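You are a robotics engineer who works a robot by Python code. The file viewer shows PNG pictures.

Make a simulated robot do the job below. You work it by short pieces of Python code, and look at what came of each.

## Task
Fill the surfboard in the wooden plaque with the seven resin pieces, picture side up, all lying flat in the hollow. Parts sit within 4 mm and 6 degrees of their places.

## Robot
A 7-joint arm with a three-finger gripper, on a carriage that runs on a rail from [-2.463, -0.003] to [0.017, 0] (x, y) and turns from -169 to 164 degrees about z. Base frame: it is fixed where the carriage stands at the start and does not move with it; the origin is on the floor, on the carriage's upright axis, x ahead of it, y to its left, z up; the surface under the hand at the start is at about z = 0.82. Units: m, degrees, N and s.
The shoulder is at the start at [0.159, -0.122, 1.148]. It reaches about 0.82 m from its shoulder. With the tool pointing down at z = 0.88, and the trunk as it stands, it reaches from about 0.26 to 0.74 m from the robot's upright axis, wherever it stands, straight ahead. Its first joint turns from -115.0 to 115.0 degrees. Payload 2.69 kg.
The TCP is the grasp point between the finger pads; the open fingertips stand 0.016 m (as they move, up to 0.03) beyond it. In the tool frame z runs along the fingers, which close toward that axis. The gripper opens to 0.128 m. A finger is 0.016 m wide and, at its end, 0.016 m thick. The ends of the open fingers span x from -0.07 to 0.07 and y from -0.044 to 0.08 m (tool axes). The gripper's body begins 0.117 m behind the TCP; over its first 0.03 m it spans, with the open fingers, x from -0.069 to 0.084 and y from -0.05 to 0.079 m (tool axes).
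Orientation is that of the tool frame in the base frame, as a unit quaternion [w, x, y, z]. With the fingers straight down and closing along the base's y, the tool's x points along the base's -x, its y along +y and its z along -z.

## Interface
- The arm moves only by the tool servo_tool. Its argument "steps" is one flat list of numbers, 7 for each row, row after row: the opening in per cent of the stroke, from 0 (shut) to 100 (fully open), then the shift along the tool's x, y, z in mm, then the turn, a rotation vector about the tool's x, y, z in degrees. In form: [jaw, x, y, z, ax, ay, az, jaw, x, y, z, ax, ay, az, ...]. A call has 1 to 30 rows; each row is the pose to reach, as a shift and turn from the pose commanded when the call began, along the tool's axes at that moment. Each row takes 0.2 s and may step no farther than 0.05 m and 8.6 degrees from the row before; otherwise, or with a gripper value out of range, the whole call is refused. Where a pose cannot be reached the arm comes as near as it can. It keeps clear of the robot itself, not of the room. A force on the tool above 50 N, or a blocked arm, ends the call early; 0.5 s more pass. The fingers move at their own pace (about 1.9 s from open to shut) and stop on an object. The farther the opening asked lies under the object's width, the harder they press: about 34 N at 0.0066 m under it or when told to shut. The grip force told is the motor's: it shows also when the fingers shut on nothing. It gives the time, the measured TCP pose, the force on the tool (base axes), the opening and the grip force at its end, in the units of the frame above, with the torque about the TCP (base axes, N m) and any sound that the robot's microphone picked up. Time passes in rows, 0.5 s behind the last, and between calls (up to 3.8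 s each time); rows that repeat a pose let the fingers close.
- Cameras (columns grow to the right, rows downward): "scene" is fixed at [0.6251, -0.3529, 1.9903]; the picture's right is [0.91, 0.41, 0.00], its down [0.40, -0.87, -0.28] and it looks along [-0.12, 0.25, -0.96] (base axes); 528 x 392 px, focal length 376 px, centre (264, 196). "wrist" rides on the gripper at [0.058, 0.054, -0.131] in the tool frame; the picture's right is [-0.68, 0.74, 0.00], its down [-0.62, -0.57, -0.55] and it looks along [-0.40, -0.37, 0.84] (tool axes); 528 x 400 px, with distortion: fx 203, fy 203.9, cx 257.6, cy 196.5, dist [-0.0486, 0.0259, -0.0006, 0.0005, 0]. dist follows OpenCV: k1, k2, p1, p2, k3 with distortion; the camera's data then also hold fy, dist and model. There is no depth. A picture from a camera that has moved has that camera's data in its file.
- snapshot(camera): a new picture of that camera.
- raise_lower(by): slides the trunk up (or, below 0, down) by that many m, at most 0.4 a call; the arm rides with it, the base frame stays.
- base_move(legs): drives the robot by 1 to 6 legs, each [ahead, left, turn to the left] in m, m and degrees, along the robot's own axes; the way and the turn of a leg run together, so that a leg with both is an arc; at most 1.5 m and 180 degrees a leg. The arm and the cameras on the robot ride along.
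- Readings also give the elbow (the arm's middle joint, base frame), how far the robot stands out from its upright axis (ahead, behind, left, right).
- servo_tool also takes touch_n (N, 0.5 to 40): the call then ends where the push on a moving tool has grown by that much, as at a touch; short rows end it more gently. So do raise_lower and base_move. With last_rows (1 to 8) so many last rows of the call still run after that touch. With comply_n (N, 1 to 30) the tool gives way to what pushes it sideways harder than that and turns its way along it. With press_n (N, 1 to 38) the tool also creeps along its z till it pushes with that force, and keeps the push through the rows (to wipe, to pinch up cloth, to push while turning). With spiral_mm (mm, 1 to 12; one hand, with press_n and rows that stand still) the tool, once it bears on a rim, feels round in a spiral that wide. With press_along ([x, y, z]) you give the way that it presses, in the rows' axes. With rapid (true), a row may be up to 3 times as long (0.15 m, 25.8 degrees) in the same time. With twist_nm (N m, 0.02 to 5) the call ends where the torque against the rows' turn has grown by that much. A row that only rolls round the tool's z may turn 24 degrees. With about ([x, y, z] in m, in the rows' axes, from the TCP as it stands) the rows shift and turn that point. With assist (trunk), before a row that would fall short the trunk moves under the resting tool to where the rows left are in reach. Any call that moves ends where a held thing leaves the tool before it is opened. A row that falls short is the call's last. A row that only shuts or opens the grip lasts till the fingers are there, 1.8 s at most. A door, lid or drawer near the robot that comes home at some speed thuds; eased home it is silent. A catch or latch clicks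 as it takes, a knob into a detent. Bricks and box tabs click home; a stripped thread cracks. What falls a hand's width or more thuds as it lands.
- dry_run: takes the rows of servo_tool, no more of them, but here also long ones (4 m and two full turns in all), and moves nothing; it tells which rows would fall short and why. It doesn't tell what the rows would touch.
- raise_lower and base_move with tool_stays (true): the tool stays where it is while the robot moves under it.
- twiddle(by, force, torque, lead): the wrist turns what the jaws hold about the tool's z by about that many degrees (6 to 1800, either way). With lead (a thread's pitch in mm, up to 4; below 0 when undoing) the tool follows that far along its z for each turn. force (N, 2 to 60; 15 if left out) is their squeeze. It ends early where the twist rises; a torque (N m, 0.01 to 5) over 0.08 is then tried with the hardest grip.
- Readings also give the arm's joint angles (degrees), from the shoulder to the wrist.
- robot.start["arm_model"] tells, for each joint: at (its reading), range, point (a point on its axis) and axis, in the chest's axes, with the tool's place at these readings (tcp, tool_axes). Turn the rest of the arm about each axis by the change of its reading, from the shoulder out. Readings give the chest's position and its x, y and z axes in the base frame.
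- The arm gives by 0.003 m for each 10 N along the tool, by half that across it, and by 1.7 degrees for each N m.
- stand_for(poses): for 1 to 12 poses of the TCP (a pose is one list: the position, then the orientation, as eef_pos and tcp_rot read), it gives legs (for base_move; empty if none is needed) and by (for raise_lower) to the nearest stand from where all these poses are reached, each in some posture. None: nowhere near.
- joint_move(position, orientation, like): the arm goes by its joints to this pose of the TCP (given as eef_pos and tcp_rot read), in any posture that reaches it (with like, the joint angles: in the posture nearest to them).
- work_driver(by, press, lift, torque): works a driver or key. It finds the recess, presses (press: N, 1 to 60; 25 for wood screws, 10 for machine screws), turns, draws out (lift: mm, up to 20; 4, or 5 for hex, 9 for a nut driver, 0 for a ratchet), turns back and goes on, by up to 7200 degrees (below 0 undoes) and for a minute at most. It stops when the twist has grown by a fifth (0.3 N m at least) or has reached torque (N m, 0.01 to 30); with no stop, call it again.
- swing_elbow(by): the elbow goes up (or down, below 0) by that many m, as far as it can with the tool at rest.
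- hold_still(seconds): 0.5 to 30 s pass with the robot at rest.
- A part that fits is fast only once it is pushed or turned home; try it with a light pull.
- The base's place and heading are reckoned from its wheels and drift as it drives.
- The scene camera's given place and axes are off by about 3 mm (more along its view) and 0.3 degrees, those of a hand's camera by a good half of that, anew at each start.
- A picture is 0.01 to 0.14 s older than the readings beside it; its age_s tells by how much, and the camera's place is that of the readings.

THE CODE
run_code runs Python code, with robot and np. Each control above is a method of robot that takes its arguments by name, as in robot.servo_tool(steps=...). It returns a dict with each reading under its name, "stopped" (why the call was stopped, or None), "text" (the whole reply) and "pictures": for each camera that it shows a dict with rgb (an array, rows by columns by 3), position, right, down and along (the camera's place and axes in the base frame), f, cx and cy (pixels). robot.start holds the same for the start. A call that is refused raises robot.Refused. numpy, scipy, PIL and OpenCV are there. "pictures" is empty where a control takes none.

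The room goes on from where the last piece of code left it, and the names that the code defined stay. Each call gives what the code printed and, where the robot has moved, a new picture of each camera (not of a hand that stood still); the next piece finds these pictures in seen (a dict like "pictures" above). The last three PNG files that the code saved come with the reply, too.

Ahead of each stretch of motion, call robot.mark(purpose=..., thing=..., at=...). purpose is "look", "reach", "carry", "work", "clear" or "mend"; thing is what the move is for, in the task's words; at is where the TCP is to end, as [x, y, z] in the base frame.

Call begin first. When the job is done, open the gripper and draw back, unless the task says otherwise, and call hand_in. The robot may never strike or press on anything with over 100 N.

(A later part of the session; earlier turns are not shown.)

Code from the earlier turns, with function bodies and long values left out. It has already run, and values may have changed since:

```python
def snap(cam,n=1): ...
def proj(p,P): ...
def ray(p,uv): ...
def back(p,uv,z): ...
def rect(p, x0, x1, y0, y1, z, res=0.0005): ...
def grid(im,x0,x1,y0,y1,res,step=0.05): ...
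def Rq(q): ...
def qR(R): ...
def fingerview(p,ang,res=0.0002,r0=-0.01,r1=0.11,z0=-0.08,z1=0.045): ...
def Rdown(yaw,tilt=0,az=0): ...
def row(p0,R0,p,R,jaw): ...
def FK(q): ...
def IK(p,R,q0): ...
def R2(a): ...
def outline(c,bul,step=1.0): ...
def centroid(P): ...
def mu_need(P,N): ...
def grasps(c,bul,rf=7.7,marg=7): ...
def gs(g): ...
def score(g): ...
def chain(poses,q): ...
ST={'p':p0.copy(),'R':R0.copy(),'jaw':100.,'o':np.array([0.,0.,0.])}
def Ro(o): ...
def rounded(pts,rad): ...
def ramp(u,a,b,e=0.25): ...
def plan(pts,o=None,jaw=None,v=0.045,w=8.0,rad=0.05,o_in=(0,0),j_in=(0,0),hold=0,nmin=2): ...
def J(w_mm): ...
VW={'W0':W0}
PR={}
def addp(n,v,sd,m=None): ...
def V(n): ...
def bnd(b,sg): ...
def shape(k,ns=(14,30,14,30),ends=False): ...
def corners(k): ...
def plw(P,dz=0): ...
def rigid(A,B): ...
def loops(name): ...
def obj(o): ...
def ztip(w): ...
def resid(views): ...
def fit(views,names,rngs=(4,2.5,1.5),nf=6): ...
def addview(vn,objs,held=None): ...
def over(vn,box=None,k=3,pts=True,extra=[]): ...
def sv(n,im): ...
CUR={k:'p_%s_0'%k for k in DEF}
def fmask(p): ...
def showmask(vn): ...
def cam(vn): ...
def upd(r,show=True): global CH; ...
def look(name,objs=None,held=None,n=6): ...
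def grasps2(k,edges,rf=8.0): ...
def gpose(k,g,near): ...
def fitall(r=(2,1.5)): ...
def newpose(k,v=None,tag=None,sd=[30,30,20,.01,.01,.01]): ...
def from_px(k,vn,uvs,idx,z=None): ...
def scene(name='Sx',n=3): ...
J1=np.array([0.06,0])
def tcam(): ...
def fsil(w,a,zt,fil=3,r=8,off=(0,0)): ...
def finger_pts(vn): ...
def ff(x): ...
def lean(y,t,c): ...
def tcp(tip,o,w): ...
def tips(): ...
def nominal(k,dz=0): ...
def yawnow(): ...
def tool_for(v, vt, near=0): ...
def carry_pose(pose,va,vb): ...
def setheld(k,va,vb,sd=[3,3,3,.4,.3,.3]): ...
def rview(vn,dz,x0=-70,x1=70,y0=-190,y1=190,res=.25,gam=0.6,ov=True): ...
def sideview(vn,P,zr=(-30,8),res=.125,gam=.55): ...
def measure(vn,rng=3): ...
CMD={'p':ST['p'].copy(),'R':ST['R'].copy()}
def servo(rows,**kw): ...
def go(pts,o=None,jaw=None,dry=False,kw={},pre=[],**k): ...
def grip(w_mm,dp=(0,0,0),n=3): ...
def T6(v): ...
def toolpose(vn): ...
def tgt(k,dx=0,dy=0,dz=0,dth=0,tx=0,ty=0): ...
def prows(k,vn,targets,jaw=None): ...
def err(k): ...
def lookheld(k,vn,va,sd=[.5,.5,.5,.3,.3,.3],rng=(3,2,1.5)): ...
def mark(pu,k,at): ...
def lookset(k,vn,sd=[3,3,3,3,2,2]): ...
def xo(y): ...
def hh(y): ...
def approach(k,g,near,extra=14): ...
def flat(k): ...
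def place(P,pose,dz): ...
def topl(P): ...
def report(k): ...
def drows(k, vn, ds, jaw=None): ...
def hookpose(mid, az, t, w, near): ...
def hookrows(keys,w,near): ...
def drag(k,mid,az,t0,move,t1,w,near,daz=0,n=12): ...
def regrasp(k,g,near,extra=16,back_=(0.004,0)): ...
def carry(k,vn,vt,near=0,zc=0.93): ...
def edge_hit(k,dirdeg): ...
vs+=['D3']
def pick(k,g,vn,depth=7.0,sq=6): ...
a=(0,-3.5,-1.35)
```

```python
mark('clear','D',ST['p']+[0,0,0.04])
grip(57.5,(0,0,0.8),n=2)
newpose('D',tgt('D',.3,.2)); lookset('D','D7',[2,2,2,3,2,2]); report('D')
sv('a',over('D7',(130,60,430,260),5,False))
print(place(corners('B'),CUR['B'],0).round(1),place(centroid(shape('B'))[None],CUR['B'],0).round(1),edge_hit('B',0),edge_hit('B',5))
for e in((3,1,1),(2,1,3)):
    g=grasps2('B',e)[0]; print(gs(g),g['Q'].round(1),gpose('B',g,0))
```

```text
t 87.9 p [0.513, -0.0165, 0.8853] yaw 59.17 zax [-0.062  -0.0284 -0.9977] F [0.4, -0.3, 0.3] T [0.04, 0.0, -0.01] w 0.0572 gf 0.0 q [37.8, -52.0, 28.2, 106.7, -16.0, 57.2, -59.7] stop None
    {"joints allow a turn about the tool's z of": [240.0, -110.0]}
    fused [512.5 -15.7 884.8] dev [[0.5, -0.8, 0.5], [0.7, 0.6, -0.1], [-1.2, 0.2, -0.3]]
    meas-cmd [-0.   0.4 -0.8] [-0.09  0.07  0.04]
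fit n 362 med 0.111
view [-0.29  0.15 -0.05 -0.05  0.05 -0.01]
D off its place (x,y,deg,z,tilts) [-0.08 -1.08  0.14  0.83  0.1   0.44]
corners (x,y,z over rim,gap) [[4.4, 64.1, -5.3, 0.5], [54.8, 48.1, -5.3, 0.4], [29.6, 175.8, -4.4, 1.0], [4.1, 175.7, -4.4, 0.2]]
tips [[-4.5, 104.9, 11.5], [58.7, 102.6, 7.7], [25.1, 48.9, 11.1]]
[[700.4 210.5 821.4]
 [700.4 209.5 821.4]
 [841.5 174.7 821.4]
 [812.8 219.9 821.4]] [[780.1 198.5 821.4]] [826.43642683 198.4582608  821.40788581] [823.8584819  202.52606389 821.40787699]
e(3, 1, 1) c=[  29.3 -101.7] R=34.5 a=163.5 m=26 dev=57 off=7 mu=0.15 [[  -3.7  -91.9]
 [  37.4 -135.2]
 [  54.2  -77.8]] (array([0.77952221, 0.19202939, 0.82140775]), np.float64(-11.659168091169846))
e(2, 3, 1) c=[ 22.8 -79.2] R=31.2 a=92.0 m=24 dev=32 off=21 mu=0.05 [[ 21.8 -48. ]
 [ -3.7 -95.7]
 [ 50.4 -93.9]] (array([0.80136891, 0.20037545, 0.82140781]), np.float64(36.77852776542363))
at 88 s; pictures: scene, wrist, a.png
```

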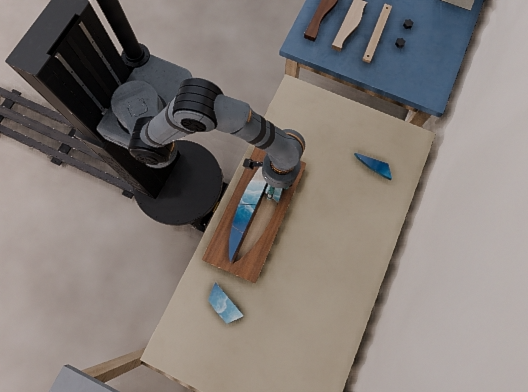

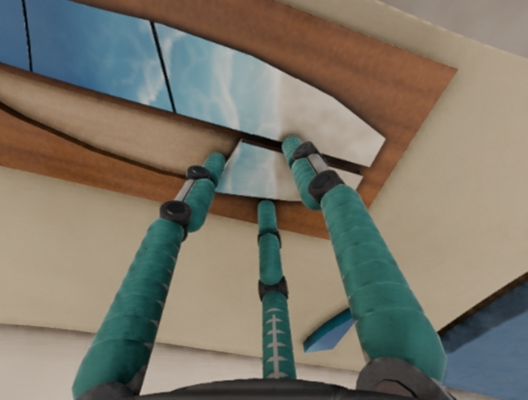

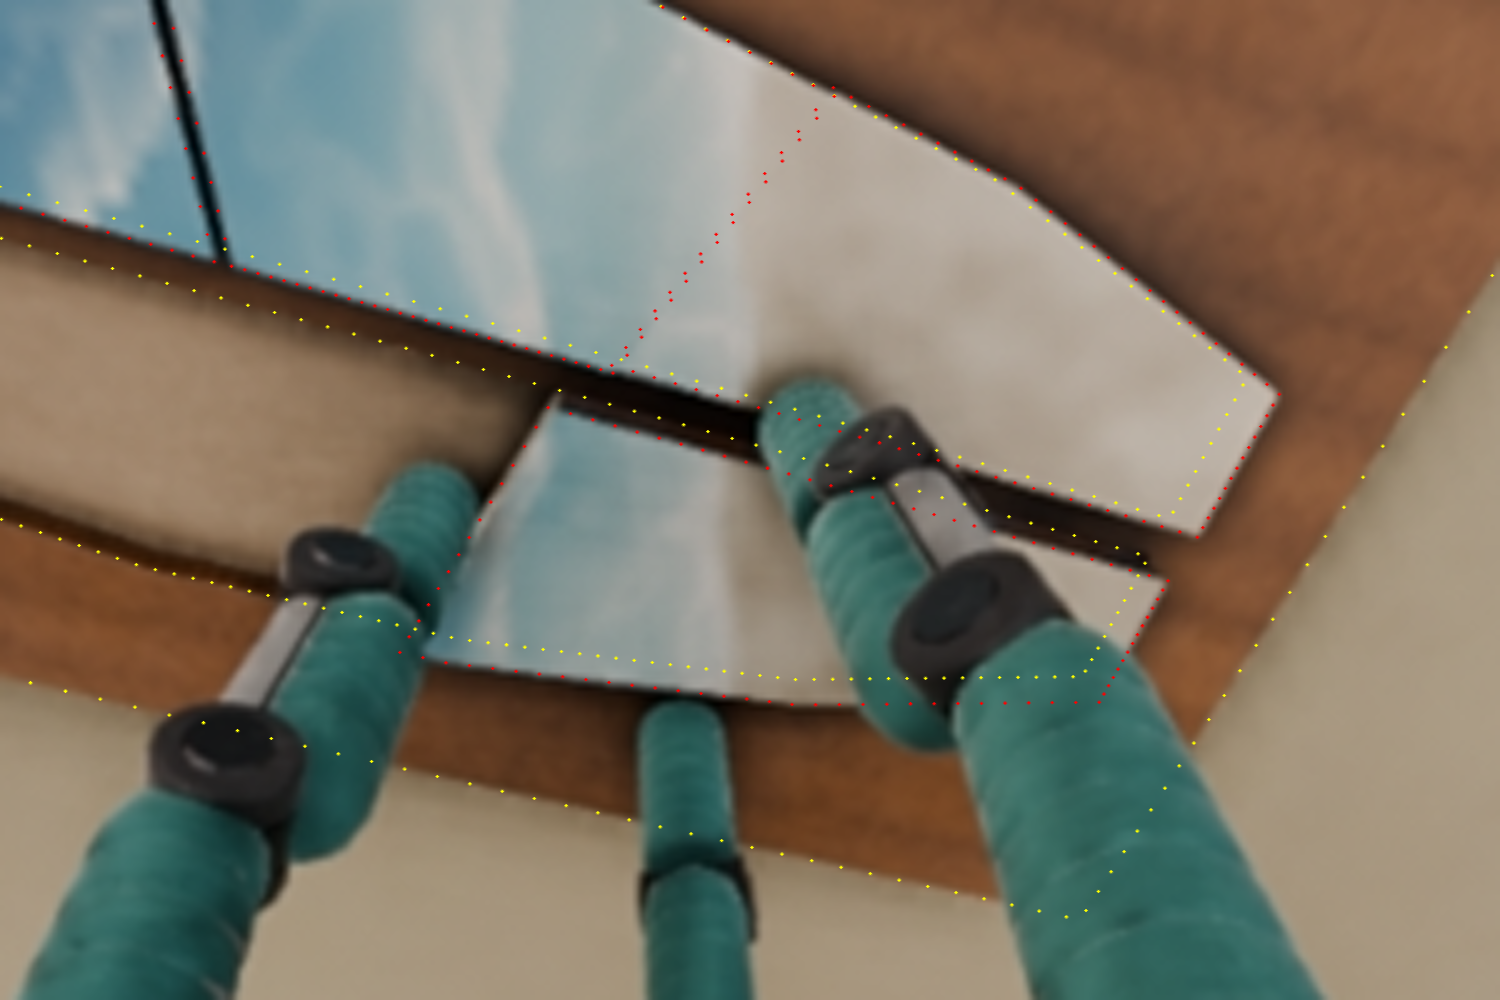

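```python
flat('D'); vs+=['D7']
cw=place(corners('B'),CUR['B'],0); e=(cw[2]-cw[3]); e/=np.linalg.norm(e); az=np.degrees(np.arctan2(e[1],e[0]))+90; wB=14
mid=cw[3]+e*19+np.r_[R2(az)[:,0],0]*20; print(az,mid)
p1,o1=hookpose(mid+[0,0,33],az,33,wB,60); p2,_=hookpose(mid+[0,0,8],az,33,wB,60); print(p1,o1,np.linalg.norm((p1-0.28*Ro(o1)[:,2])[:2]-J1))
mark('reach','B',p2)
go([np.r_[ST['p'][:2],0.925],np.r_[p1[:2],0.925],p1],o=o1,jaw=J(wB),o_in=(0.03,0.03),j_in=(0.035,0.02))
look('B1'); fit(['B1'],['v_B1',CUR['B']],(4,2,1.5)); print(V(CUR['B']).round(1),V('v_B1').round(2),tips().round(1),place(corners('B'),CUR['B'],0).round(1))
sv('a',over('B1',k=2))
```

```text
32.3642250724659 [839.8945434  214.58462735 821.40787405]
[0.8319217  0.20953189 0.88271339] [62.36422507 27.87385676 17.66488351] 0.6557062997827684
t 90.8 p [0.8323, 0.2077, 0.8826] yaw 58.28 zax [ 0.4594  0.2896 -0.8397] F [0.4, -0.6, 0.3] T [0.04, 0.01, -0.01] w 0.0136 gf 0.0 q [7.3, -24.1, 66.3, 40.4, -0.3, 49.1, -65.6] stop None
    {"joints allow a turn about the tool's z of": [250.0, -110.0]}
    fused [832.2 209.1 882.4] dev [[0.1, -1.4, 0.2], [0.4, 0.8, 0.8], [-0.6, 0.6, -1.0]]
    meas-cmd [ 0.2 -0.5 -0.3] [-0.16  0.07  0.14]
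fit n 53 med 0.091
[785.2 199.1 -85.2   0.    0.   -0. ] [-0.01 -0.12  0.05  0.    0.    0.  ] [[833.3 224.9 854.2]
 [855.9 224.1 866.2]
 [847.  203.3 854.2]] [[700.7 211.3 821.4]
 [700.8 210.3 821.4]
 [841.8 175.5 821.4]
 [813.2 220.7 821.4]]
at 91 s; pictures: scene, wrist, a.png
```

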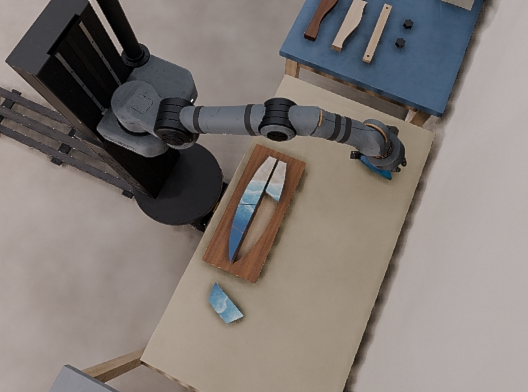

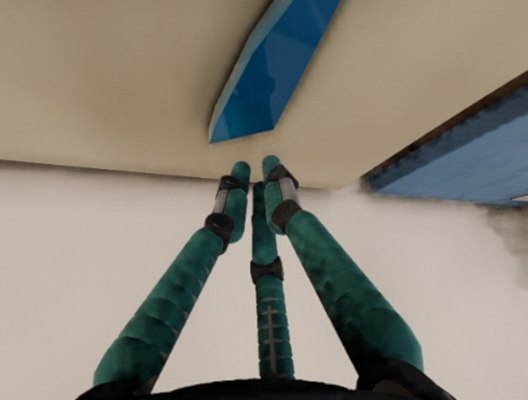

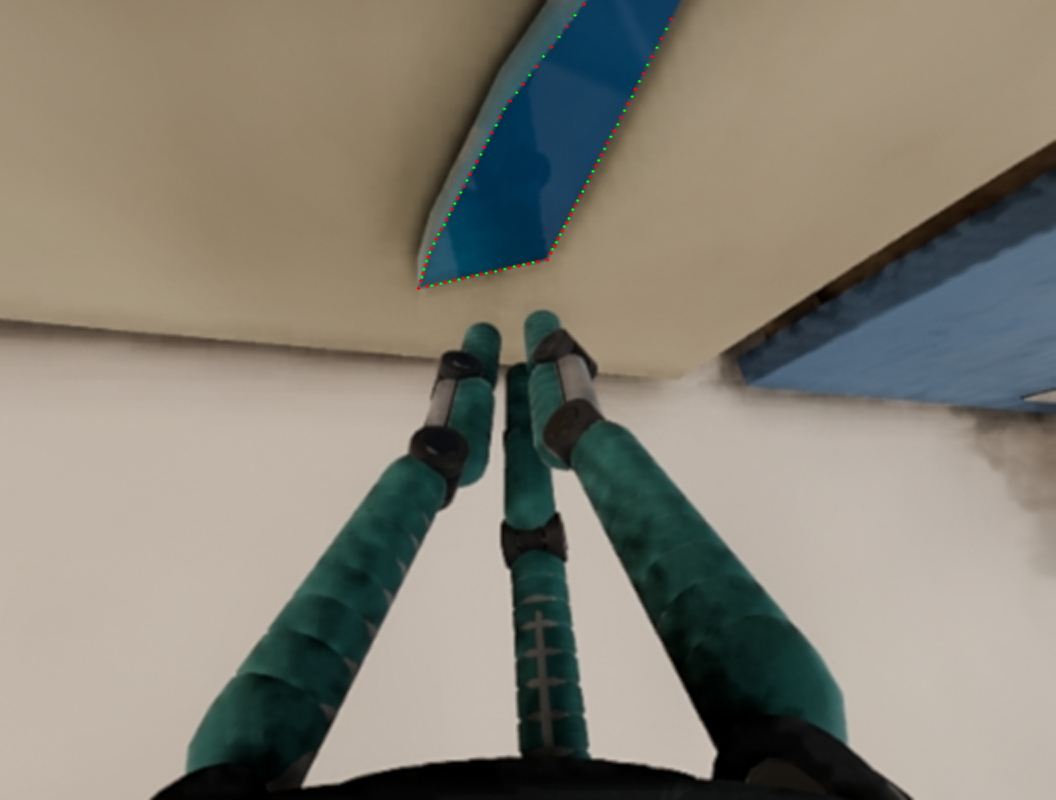

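```python
vs+=['B1']
v=drag('B',mid+e*3+[0,0,0.4],az,33,(-131,-28),12,wB,60,n=13)
v[:2]+=[-122,-26]; newpose('B',v)
look('B2'); print(tips().round(1))
sv('a',over('B2',k=2))
```

```text
every row is in reach
t 94.4 p [0.7127, 0.1856, 0.86] yaw 61.87 zax [ 0.1763  0.1161 -0.9775] F [0.1, 0.4, -0.2] T [0.0, -0.02, 0.0] w 0.0136 gf 0.0 q [8.3, -29.7, 55.3, 60.4, -13.3, 61.4, -59.2] stop None
    {"joints allow a turn about the tool's z of": [240.0, -110.0]}
    fused [712.2 186.1 859.3] dev [[0.5, -0.5, 0.7], [0.1, 0.3, 0.2], [-0.5, 0.2, -0.9]]
    meas-cmd [0.6 1.3 1.7] [ 0.33 -0.04  0.08]
[[704.3 196.4 829.6]
 [729.5 197.2 834.2]
 [718.1 174.7 829.5]]
at 94 s; pictures: scene, wrist, a.png
```

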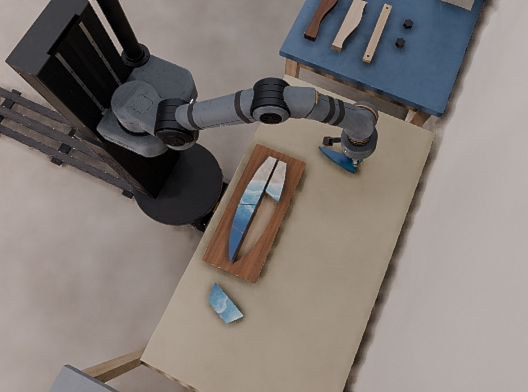

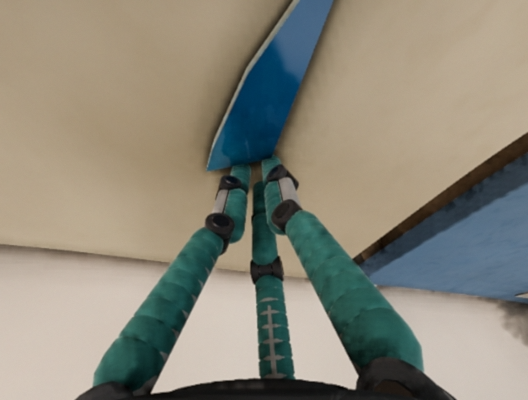

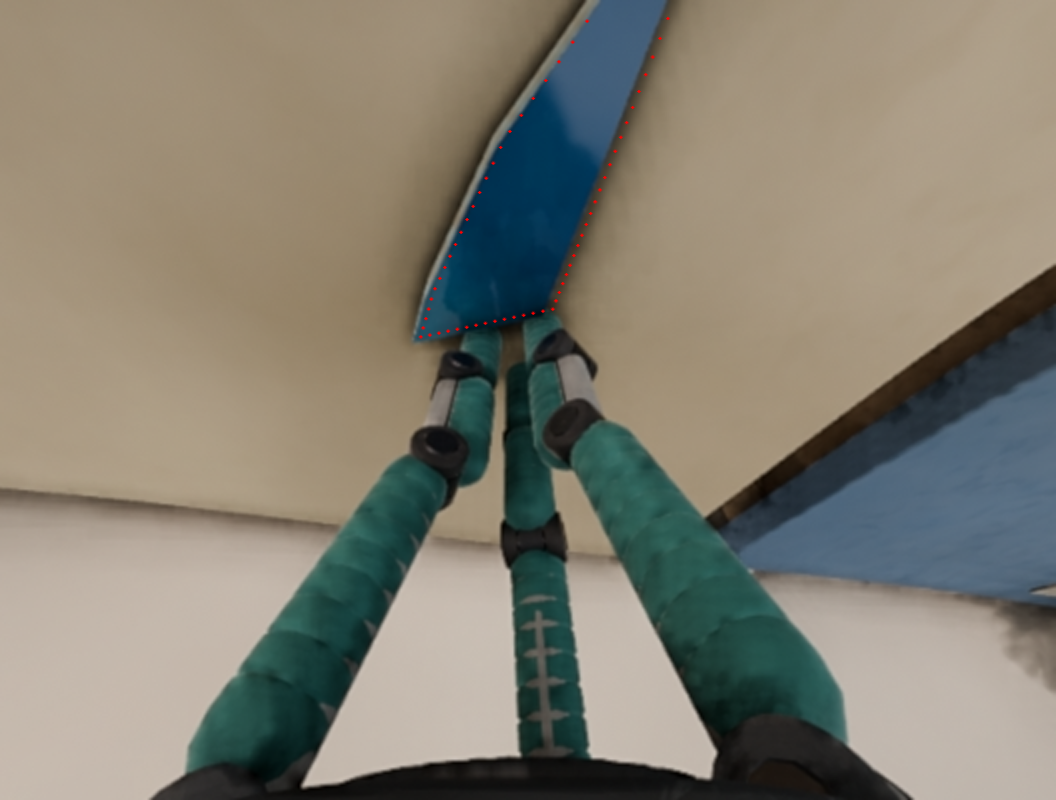

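```python
PR[CUR['B']][0][:2]+=[1.5,-1.5]
fit(['B2'],[CUR['B']],(2.5,2,1.5)); print(V(CUR['B']).round(1))
gB=grasps2('B',(2,1,3))[0]; print(gs(gB))
regrasp('B',gB,40,16,(0.003,0.002))
look('B3'); vs+=['B3']
fit(['B3'],['v_B3',CUR['B']],(3,2))
fitall((2,1.5)); print(V(CUR['B']).round(2),V('v_B3').round(2),V('cuts').round(2)); [err(k) for k in 'AECGD']
sv('a',over('B3',k=2))
pc=plw(gB['c'])[0]/1000; y=ST['o'][0]
print(robot.dry_run(steps=row(CMD['p'],CMD['R'],(0.6,0,0.93),Rdown(y+43),40)+row(CMD['p'],CMD['R'],(pc[0],pc[1],0.885),Ro((y+95,-3.5,1.5)),40))['text'])
```

```text
fit n 46 med 0.148
[667.5 170.9 -85.7   0.    0.   -0. ]
e(2, 3, 1) c=[ 22.8 -79.2] R=31.2 a=92.0 m=24 dev=32 off=21 mu=0.05
[0.68413702 0.17282085 0.82140815] 36.269645662817226 0.6476218501209946
t 96.1 p [0.6854, 0.1715, 0.8795] yaw 36.22 zax [ 0.0019  0.0006 -1.    ] F [0.7, 0.2, -0.3] T [0.0, -0.01, 0.0] w 0.0625 gf 0.1 q [-2.8, -16.5, 57.9, 48.2, -25.8, 87.9, -42.5] stop None
    {"joints allow a turn about the tool's z of": [220.0, -130.0]}
    fused [684.3 171.6 879.2] dev [[1.1, -0.1, 0.3], [-0.6, -0.1, 0.0], [-0.4, 0.2, -0.3]]
    meas-cmd [ 0.2 -1.2 -0.4] [ 0.01 -0.05 -0.15]
fit n 78 med 0.103
fit n 7106 med 0.079
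z [821.56  16.02  23.86   5.7 ]
pl [ 486.14 -102.46    1.31]
rect [ 87.89 207.26 177.37   3.9 ]
cl [0.44 0.84]
mount [-1.36 -0.59  1.   -0.04  0.41 -0.03]
intr [ 0.13 -0.09 -0.52]
[667.68 170.83 -85.71   0.     0.    -0.  ] [ 0.04  0.17  0.22 -0.01  0.01 -0.01] [-86.36   0.21  10.38  -0.36  71.24   0.44 -65.8    0.52  64.91  -0.32]
A off its place (x,y,deg,z,tilts) [ 0.43 -0.54 -0.    0.14 -0.   -0.  ]
E off its place (x,y,deg,z,tilts) [ 0.27  0.16  0.03  0.16  0.   -0.  ]
C off its place (x,y,deg,z,tilts) [ 0.45  1.83 -0.08  0.11 -0.    0.  ]
G off its place (x,y,deg,z,tilts) [-0.11  0.38 -0.07  0.12 -0.   -0.  ]
D off its place (x,y,deg,z,tilts) [ 0.04 -0.51  0.03  0.12  0.    0.  ]
every row is in reach
at 96 s; pictures: scene, wrist, a.png
```

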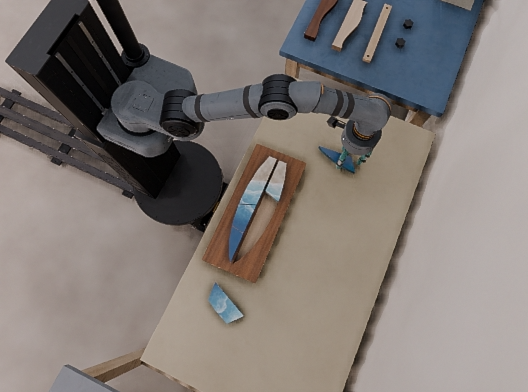

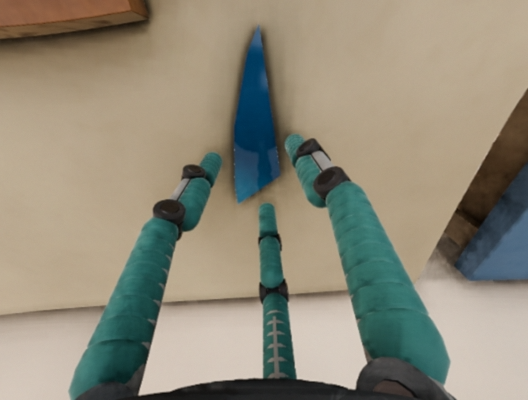

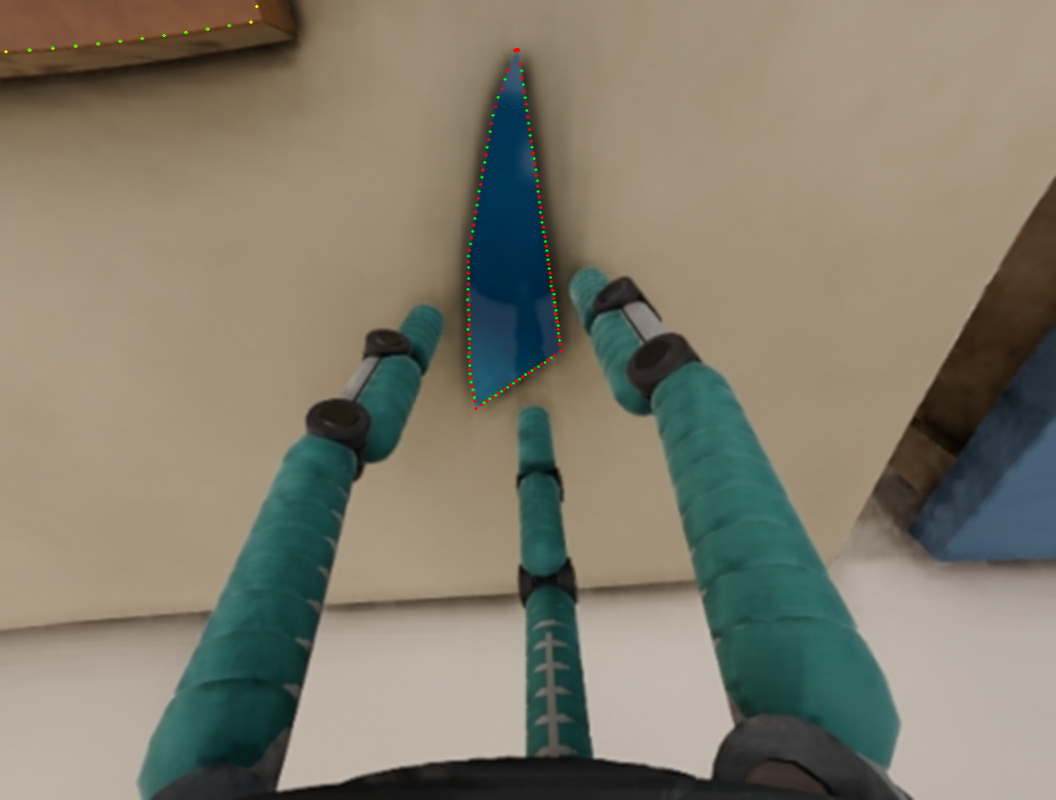

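```python
pick('B',gB,'B3',depth=6.2)
carry('B','B3g',tgt('B',.8,11,15,0,-3.5,1.4),zc=0.93)
lookheld('B','B4','B3g'); report('B'); sv('a',over('B4'))
```

```text
descend [48.8 -0.3  1.1 17.8 -0.   0.  -0. ]
t 97.4 p [0.6832, 0.1728, 0.8597] yaw 36.22 zax [-0.0013 -0.0025 -1.    ] F [-0.7, -0.2, -0.6] T [-0.02, -0.02, 0.01] w 0.0625 gf 0.0 q [-2.1, -17.6, 59.1, 50.2, -24.2, 83.9, -40.7] stop None
    {"joints allow a turn about the tool's z of": [230.0, -130.0]}
    fused [683.4 173.5 860.1] dev [[-0.2, -0.7, -0.4], [0.6, 0.6, 0.1], [-0.4, 0.1, 0.3]]
    meas-cmd [-0.5  0.4 -1.4] [-0.05  0.04 -0.02]
t 98.5 p [0.6843, 0.1749, 0.8621] yaw 36.22 zax [-0.0013 -0.0025 -1.    ] F [-0.5, 1.3, -0.2] T [0.01, 0.0, 0.02] w 0.046 gf 23.2 q [-2.4, -17.4, 59.2, 49.7, -24.4, 84.4, -40.9] stop None
    {"joints allow a turn about the tool's z of": [230.0, -130.0]}
    fused [683.9 175.  861.9] dev [[0.4, -0.1, 0.2], [0.3, -0.2, 0.2], [-0.7, 0.3, -0.4]]
    meas-cmd [0.3 1.7 0.4] [-0.07  0.03  0.03]
expected width 46.5
fit n 37 med 0.13
[667.64 172.33 -84.68   0.     0.    -0.  ] [ 0.03  0.19  0.13 -0.01  0.01 -0.  ]
depth [5.6 5.6 5.6]
t 101.9 p [0.5138, -0.1712, 0.8964] yaw 122.26 zax [-0.0597  0.0284 -0.9978] F [0.5, 1.0, 0.1] T [0.02, -0.03, 0.03] w 0.046 gf 22.1 q [45.5, -34.9, 28.5, 102.8, -15.3, 61.2, -150.1] stop None
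    {"joints allow a turn about the tool's z of": [340.0, -20.0]}
    fused [ 513.4 -171.1  895.1] dev [[0.4, -0.1, 1.3], [-0.1, 1.0, -0.5], [-0.3, -0.9, -0.8]]
    meas-cmd [ 0.1 -0.  -0.4] [ 0.24 -0.03 -0.06]
fit n 199 med 0.126
fit n 185 med 0.101
fit n 183 med 0.094
fit n 183 med 0.094
view [-0.21  0.22 -0.17 -0.    0.01 -0.01] slip [-0.14 -0.09 -0.1  -0.02 -0.02 -0.02]
B off its place (x,y,deg,z,tilts) [ 1.02 11.11 -0.09 14.79 -3.49  1.63]
corners (x,y,z over rim,gap) [[5.2, -167.8, 7.8, 1.3], [6.3, -167.8, 7.7, 7.2], [52.9, -30.2, 9.0, 0.5], [5.5, -55.0, 11.1, 1.6]]
tips [[-2.6, -84.3, 20.9], [23.5, -37.4, 20.8], [51.0, -83.4, 17.8]]
at 102 s; pictures: scene, wrist, a.png
```

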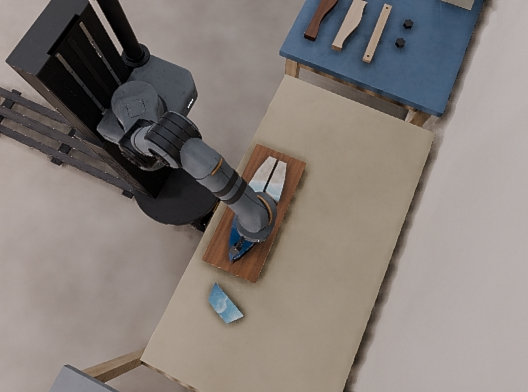

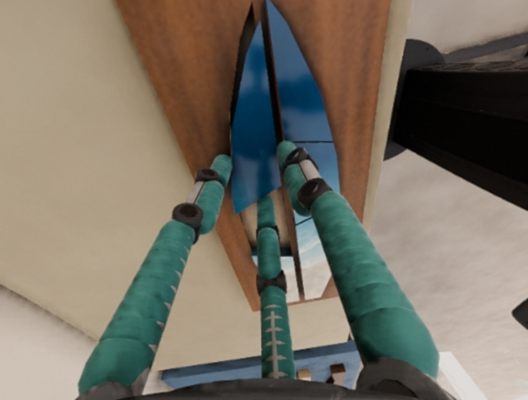

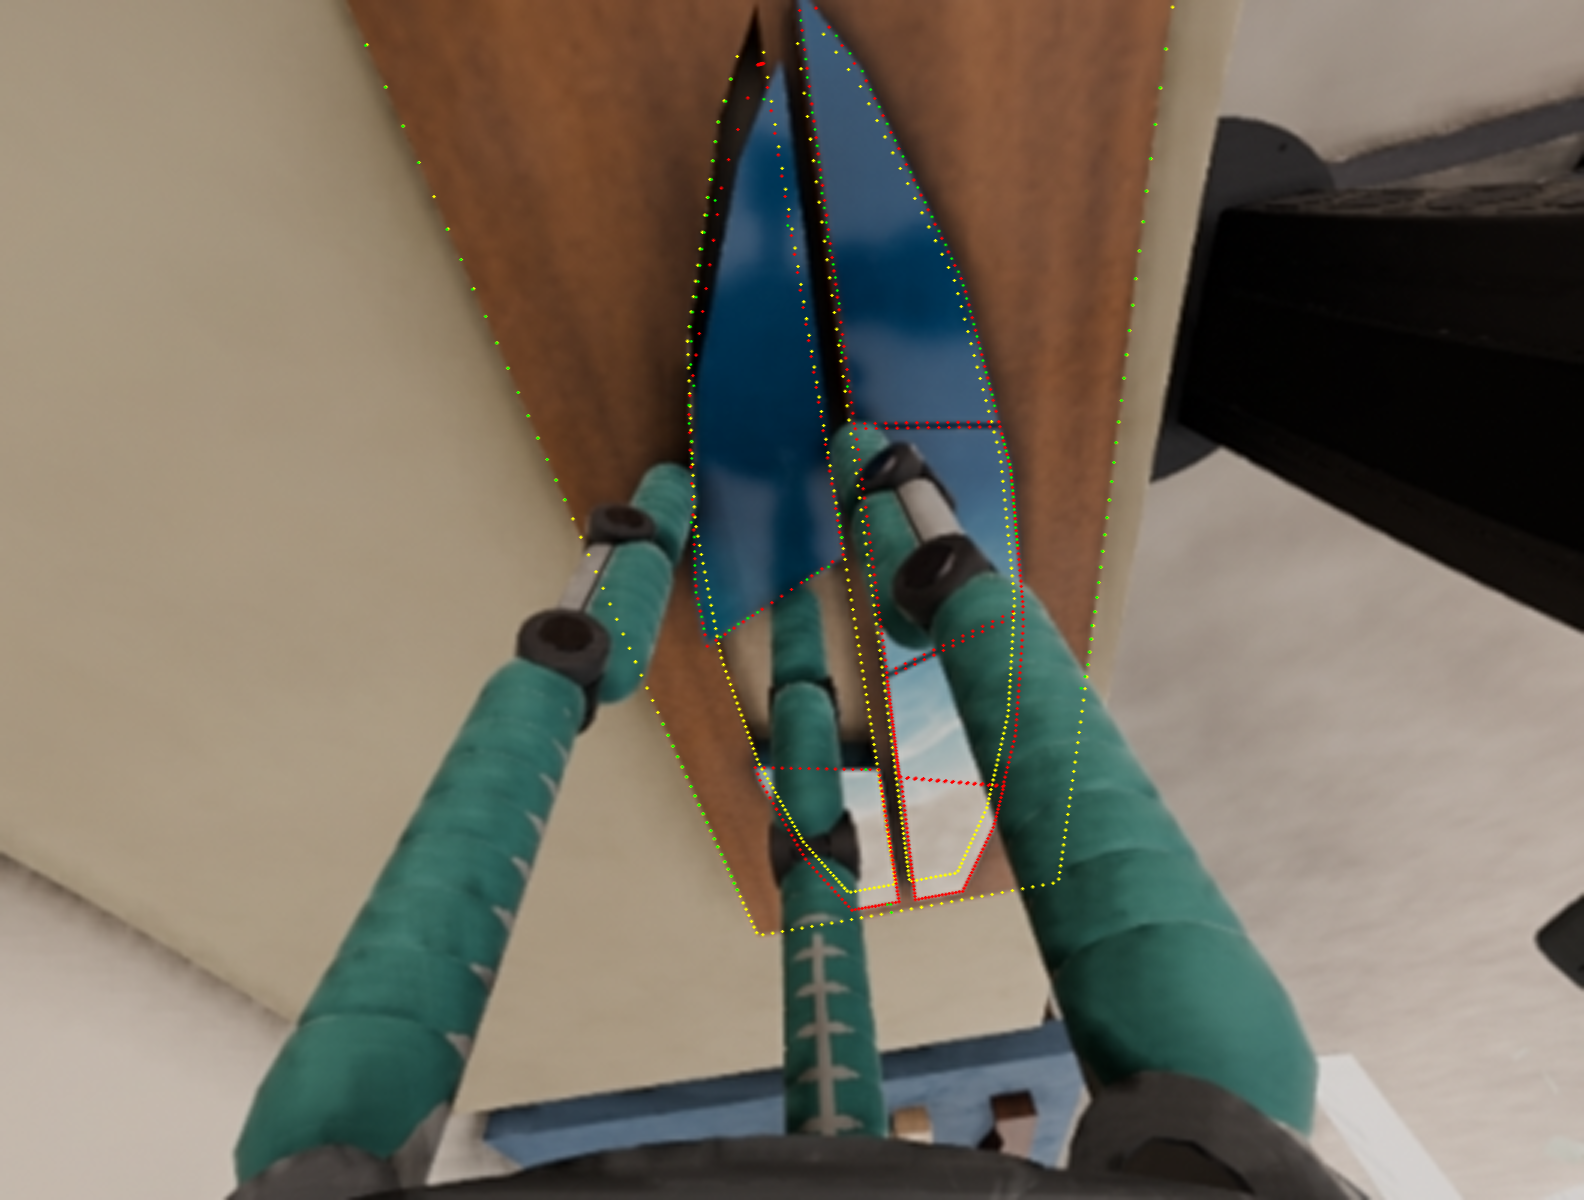

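```python
src=[o for o in VW['B3g']['objs'] if o[2]=='B'][0]
im0=over('B3g',(190,0,340,240),5)
PR[CUR['B']][0][2]-=2.2; PR[CUR['B']][0][0]-=0.5; PR[CUR['B']][1][:]=V(CUR['B']); PR[CUR['B']][2][:]=[2,2,2,1,.7,.7]
fit(['B4'],[CUR['B']],(2.5,2,1.5)); err('B'); report('B'); print(carry_pose(src,'B3g','B4').round(2),V(CUR['B']).round(2))
sv('a',np.hstack([im0,over('B4',(190,0,340,240),5)]))
```

```text
fit n 210 med 0.093
B off its place (x,y,deg,z,tilts) [-0.09 10.42 -1.77 15.86 -3.38  1.79]
corners (x,y,z over rim,gap) [[1.6, -167.9, 8.7, -2.3], [2.8, -168.0, 8.7, 10.6], [53.4, -31.7, 10.2, -0.2], [5.2, -55.1, 12.2, 1.3]]
tips [[-2.6, -84.3, 20.9], [23.5, -37.4, 20.8], [51.0, -83.4, 17.8]]
[ 512.7  -186.56    1.32   32.96   -3.48    1.65] [ 511.47 -187.36   -0.46   34.02   -3.38    1.79]
at 102 s; pictures: a.png
```

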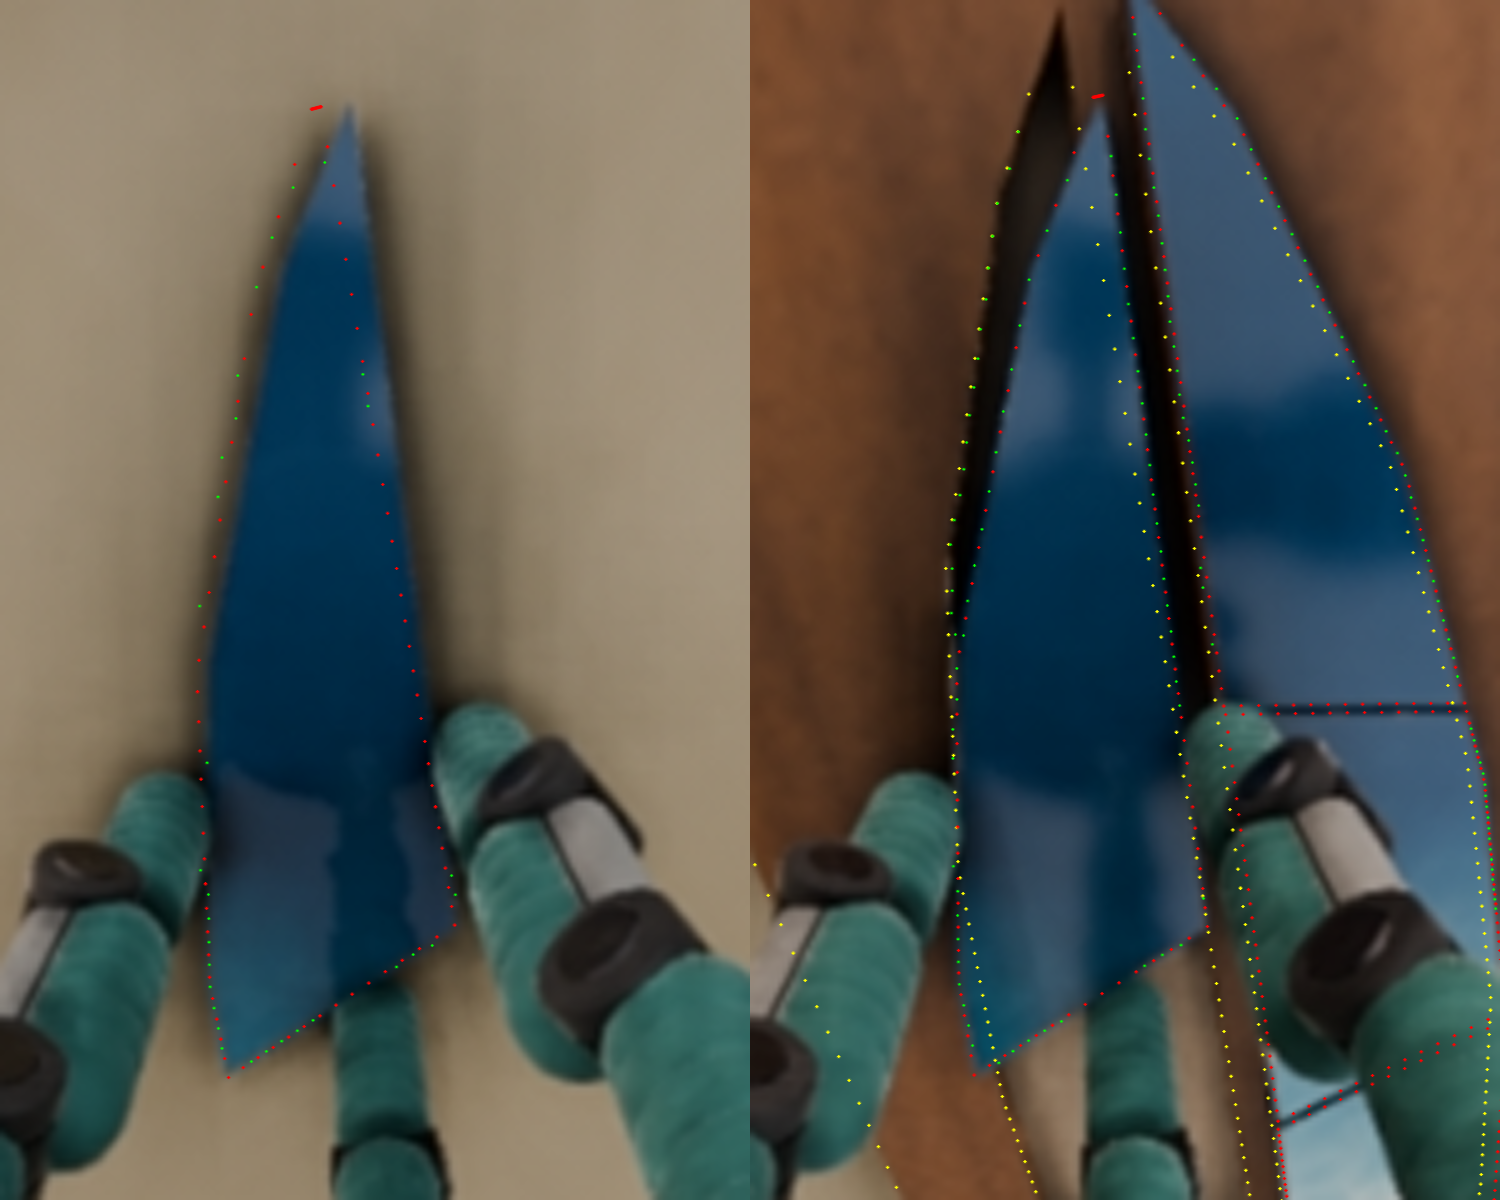

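```python
PR[src][0][:3]=carry_pose(CUR['B'],'B4','B3g')[:3]; fit(['B3g'],[src],(1.5,1.5))
setheld('B','B3g','B4',[.6,.6,.6,.4,.3,.3]); fit(['B4'],[CUR['B'],'v_B4'],(1.5,1.5)); e=err('B'); report('B'); assert abs(e[2]+1.8)<.4
a=(0.15,-3.5,1.6)
servo(prows('B','B4',[tgt('B',.4,10.3,13.3,-.9,-3.5,1.6),tgt('B',.7,10,10.7,*a),tgt('B',.7,9.7,8.3,*a),tgt('B',.7,9.2,6.5,*a),tgt('B',.6,8,5.5,*a),tgt('B',.4,5.5,5.2,*a)]),touch_n=3.5)
lookheld('B','B5','B4',rng=(2,1.5)); report('B'); sv('a',over('B5',(190,0,340,240),5))
```

```text
fit n 58 med 0.116
fit n 209 med 0.097
B off its place (x,y,deg,z,tilts) [-0.11 10.84 -1.79 15.22 -3.45  1.72]
corners (x,y,z over rim,gap) [[1.6, -167.5, 8.2, -2.3], [2.7, -167.5, 8.1, 11.0], [53.4, -31.3, 9.4, -0.1], [5.2, -54.7, 11.6, 1.3]]
tips [[-2.6, -84.3, 20.9], [23.5, -37.4, 20.8], [51.0, -83.4, 17.8]]
t 103.5 p [0.5131, -0.1782, 0.8844] yaw 124.31 zax [-0.0584  0.0264 -0.9979] F [0.6, 0.4, -0.6] T [0.03, 0.04, -0.01] w 0.046 gf 22.5 q [46.2, -34.9, 30.0, 103.1, -14.7, 59.1, -152.0] stop None
    {"joints allow a turn about the tool's z of": [340.0, -20.0]}
    fused [ 513.4 -177.2  884.8] dev [[-0.3, -1.0, -0.4], [1.0, 2.1, 1.5], [-0.7, -1.1, -1.1]]
    meas-cmd [ 0.  -0.8 -0.4] [ 0.25 -0.08 -0.01]
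fit n 209 med 0.067
fit n 212 med 0.068
fit n 212 med 0.07
view [ 0.17  0.62  0.3  -0.03  0.02  0.  ] slip [ 0.07 -0.13 -0.06  0.2   0.02  0.08]
B off its place (x,y,deg,z,tilts) [ 0.17  5.3   0.11  5.08 -3.43  1.78]
corners (x,y,z over rim,gap) [[4.6, -173.7, -2.2, 0.7], [5.8, -173.7, -2.3, 3.8], [51.9, -35.9, -0.5, 0.9], [4.5, -60.9, 1.5, 0.6]]
tips [[-2.2, -91.3, 10.6], [22.3, -43.5, 10.5], [51.4, -88.5, 7.5]]
at 104 s; pictures: scene, wrist, a.png
```

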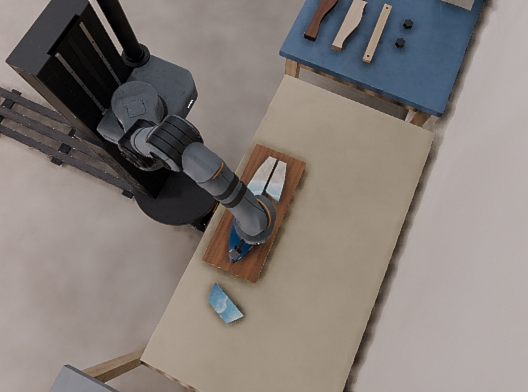

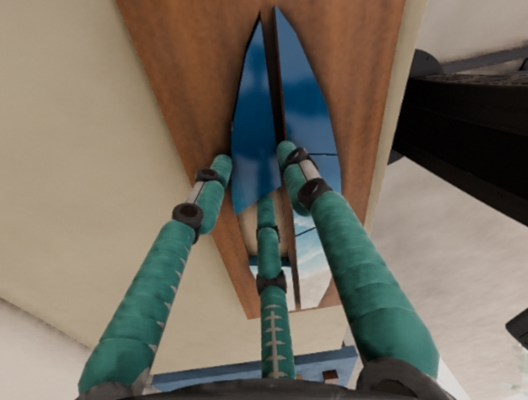

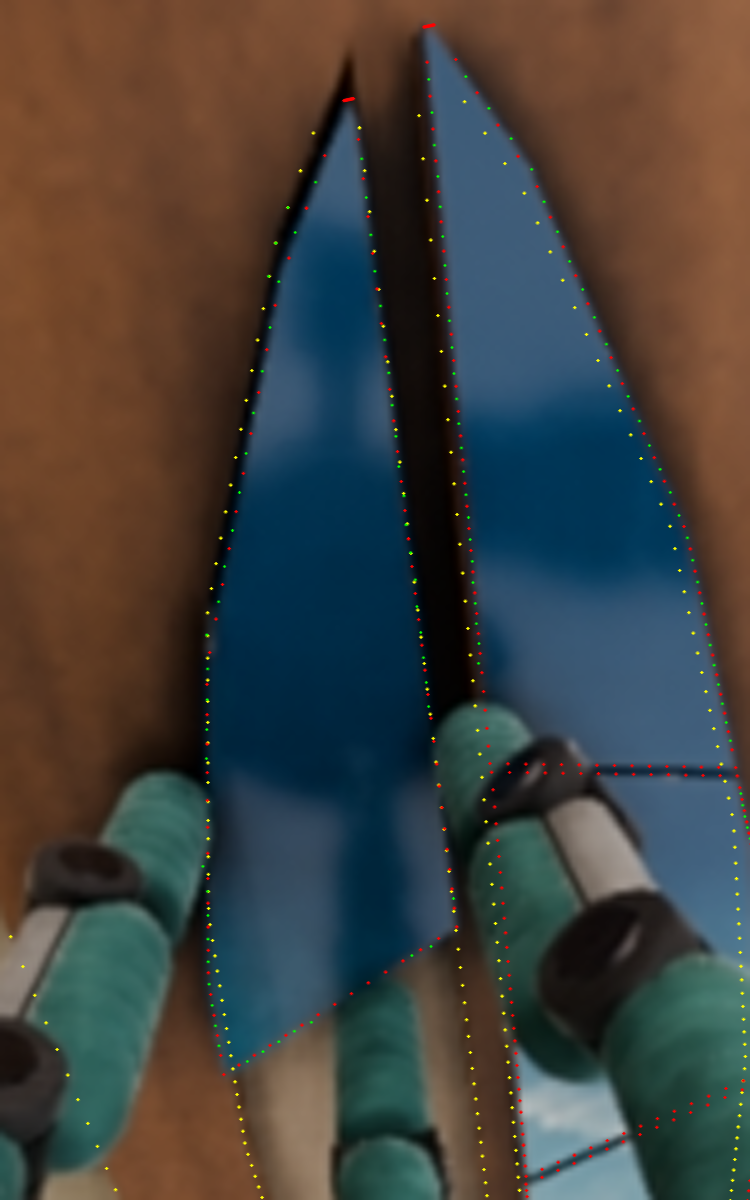

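```python
servo(drows('B','B5',[(-.1,-1.5,-.1),(-.2,-3.3,-.2),(-.3,-4.8,-.4),(-.3,-5.9,-.5)]),touch_n=3.5)
lookheld('B','B6','B5',rng=(2,1.5)); report('B')
for e in((1,3,3),(3,1,1)):
    G_=grasps2('F',e)
    if G_: g=max(G_,key=lambda g:g['m']); print(gs(g),g['Q'].round(1),gpose('F',g,0))
```

```text
t 105.2 p [0.5129, -0.1828, 0.8859] yaw 124.21 zax [-0.0602  0.0274 -0.9978] F [-0.1, 0.6, 0.3] T [-0.01, 0.03, -0.03] w 0.046 gf 22.3 q [46.4, -34.5, 30.3, 102.7, -14.9, 59.3, -152.6] stop stopped in row 4: the force on the tool changed by as much as was asked; the commanded pose now lies on the row's line, as far along as the tool got
    {"joints allow a turn about the tool's z of": [340.0, -20.0], 'stopped in row 4': "the force on the tool changed by as much as was asked; the commanded pose now lies on the row's line, as far along as the tool got"}
    fused [ 512.9 -182.5  884.5] dev [[-0.0, -0.3, 1.4], [0.4, 0.7, -0.0], [-0.4, -0.4, -1.4]]
    meas-cmd [-0.3  0.3 -0. ] [ 0.15  0.06 -0.02]
fit n 196 med 0.062
fit n 201 med 0.069
fit n 203 med 0.071
view [-0.04  0.81  0.43 -0.03 -0.   -0.  ] slip [0.05 0.06 0.07 0.11 0.03 0.06]
B off its place (x,y,deg,z,tilts) [-0.19  0.24  0.16  4.86 -3.5   1.82]
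corners (x,y,z over rim,gap) [[4.3, -178.8, -2.5, 0.4], [5.5, -178.8, -2.5, 0.7], [51.5, -40.9, -0.7, 0.8], [4.1, -65.9, 1.3, 0.2]]
tips [[-2.9, -96.6, 10.3], [21.6, -48.8, 10.2], [50.7, -93.9, 7.1]]
e(1, 3, 3) c=[18.8 -0.7] R=44.9 a=-0.1 m=25 dev=60 off=10 mu=0.01 [[ 63.6  -0.8]
 [ -3.7  38.2]
 [ -3.7 -39.5]] (array([ 0.52210397, -0.39293389,  0.82156492]), np.float64(36.40909323322239))
e(3, 1, 1) c=[40.   4.9] R=43.6 a=178.2 m=6 dev=57 off=12 mu=0.02 [[ -3.7   6.3]
 [ 60.6 -33.5]
 [ 62.9  41.9]] (array([ 0.51877979, -0.41459244,  0.8215651 ]), np.float64(-25.279155733615852))
at 105 s; pictures: scene, wrist
```

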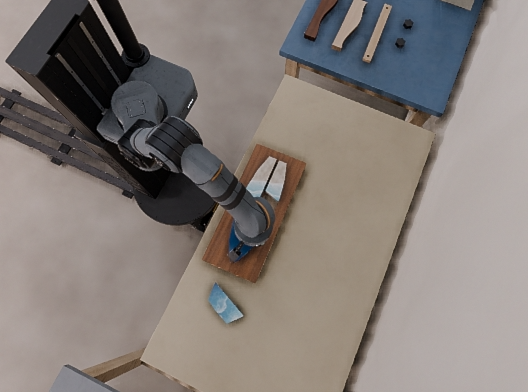

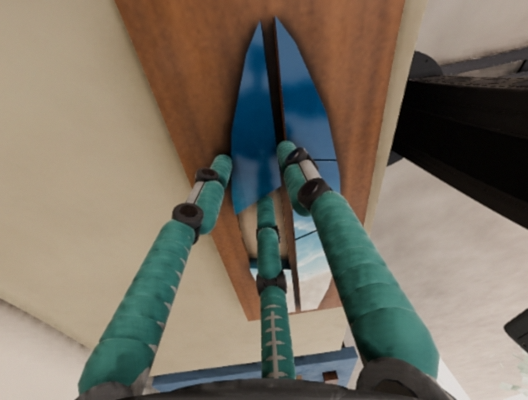

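```python
mark('clear','B',ST['p']+[0,0,0.04])
grip(50.5,(0.2,0,0.5),n=2)
newpose('B',tgt('B',0,.4)); lookset('B','B7',[2,2,2,3,2,2]); report('B')
sv('a',over('B7',(190,0,360,320),4,False))
```

```text
t 106.0 p [0.5129, -0.1829, 0.886] yaw 124.21 zax [-0.0602  0.0274 -0.9978] F [0.2, 0.8, -0.4] T [0.01, 0.0, 0.0] w 0.0501 gf 0.0 q [46.4, -34.5, 30.3, 102.7, -14.9, 59.3, -152.6] stop None
    {"joints allow a turn about the tool's z of": [340.0, -20.0]}
    fused [ 512.9 -182.6  884.5] dev [[-0.0, -0.3, 1.5], [0.5, 0.7, -0.1], [-0.4, -0.4, -1.4]]
    meas-cmd [-0.2 -0.1 -0.5] [ 0.1   0.04 -0.01]
fit n 212 med 0.076
view [-0.    0.85  0.49 -0.04  0.01 -0.02]
B off its place (x,y,deg,z,tilts) [ 0.32  0.25 -0.17  1.68  0.33  0.07]
corners (x,y,z over rim,gap) [[4.4, -178.7, -4.2, 0.5], [5.5, -178.7, -4.2, 0.7], [52.3, -41.1, -3.8, -0.0], [4.8, -65.8, -4.1, 0.9]]
tips [[-4.6, -97.8, 10.5], [21.5, -46.9, 10.4], [52.5, -94.9, 7.1]]
at 106 s; pictures: scene, wrist, a.png
```

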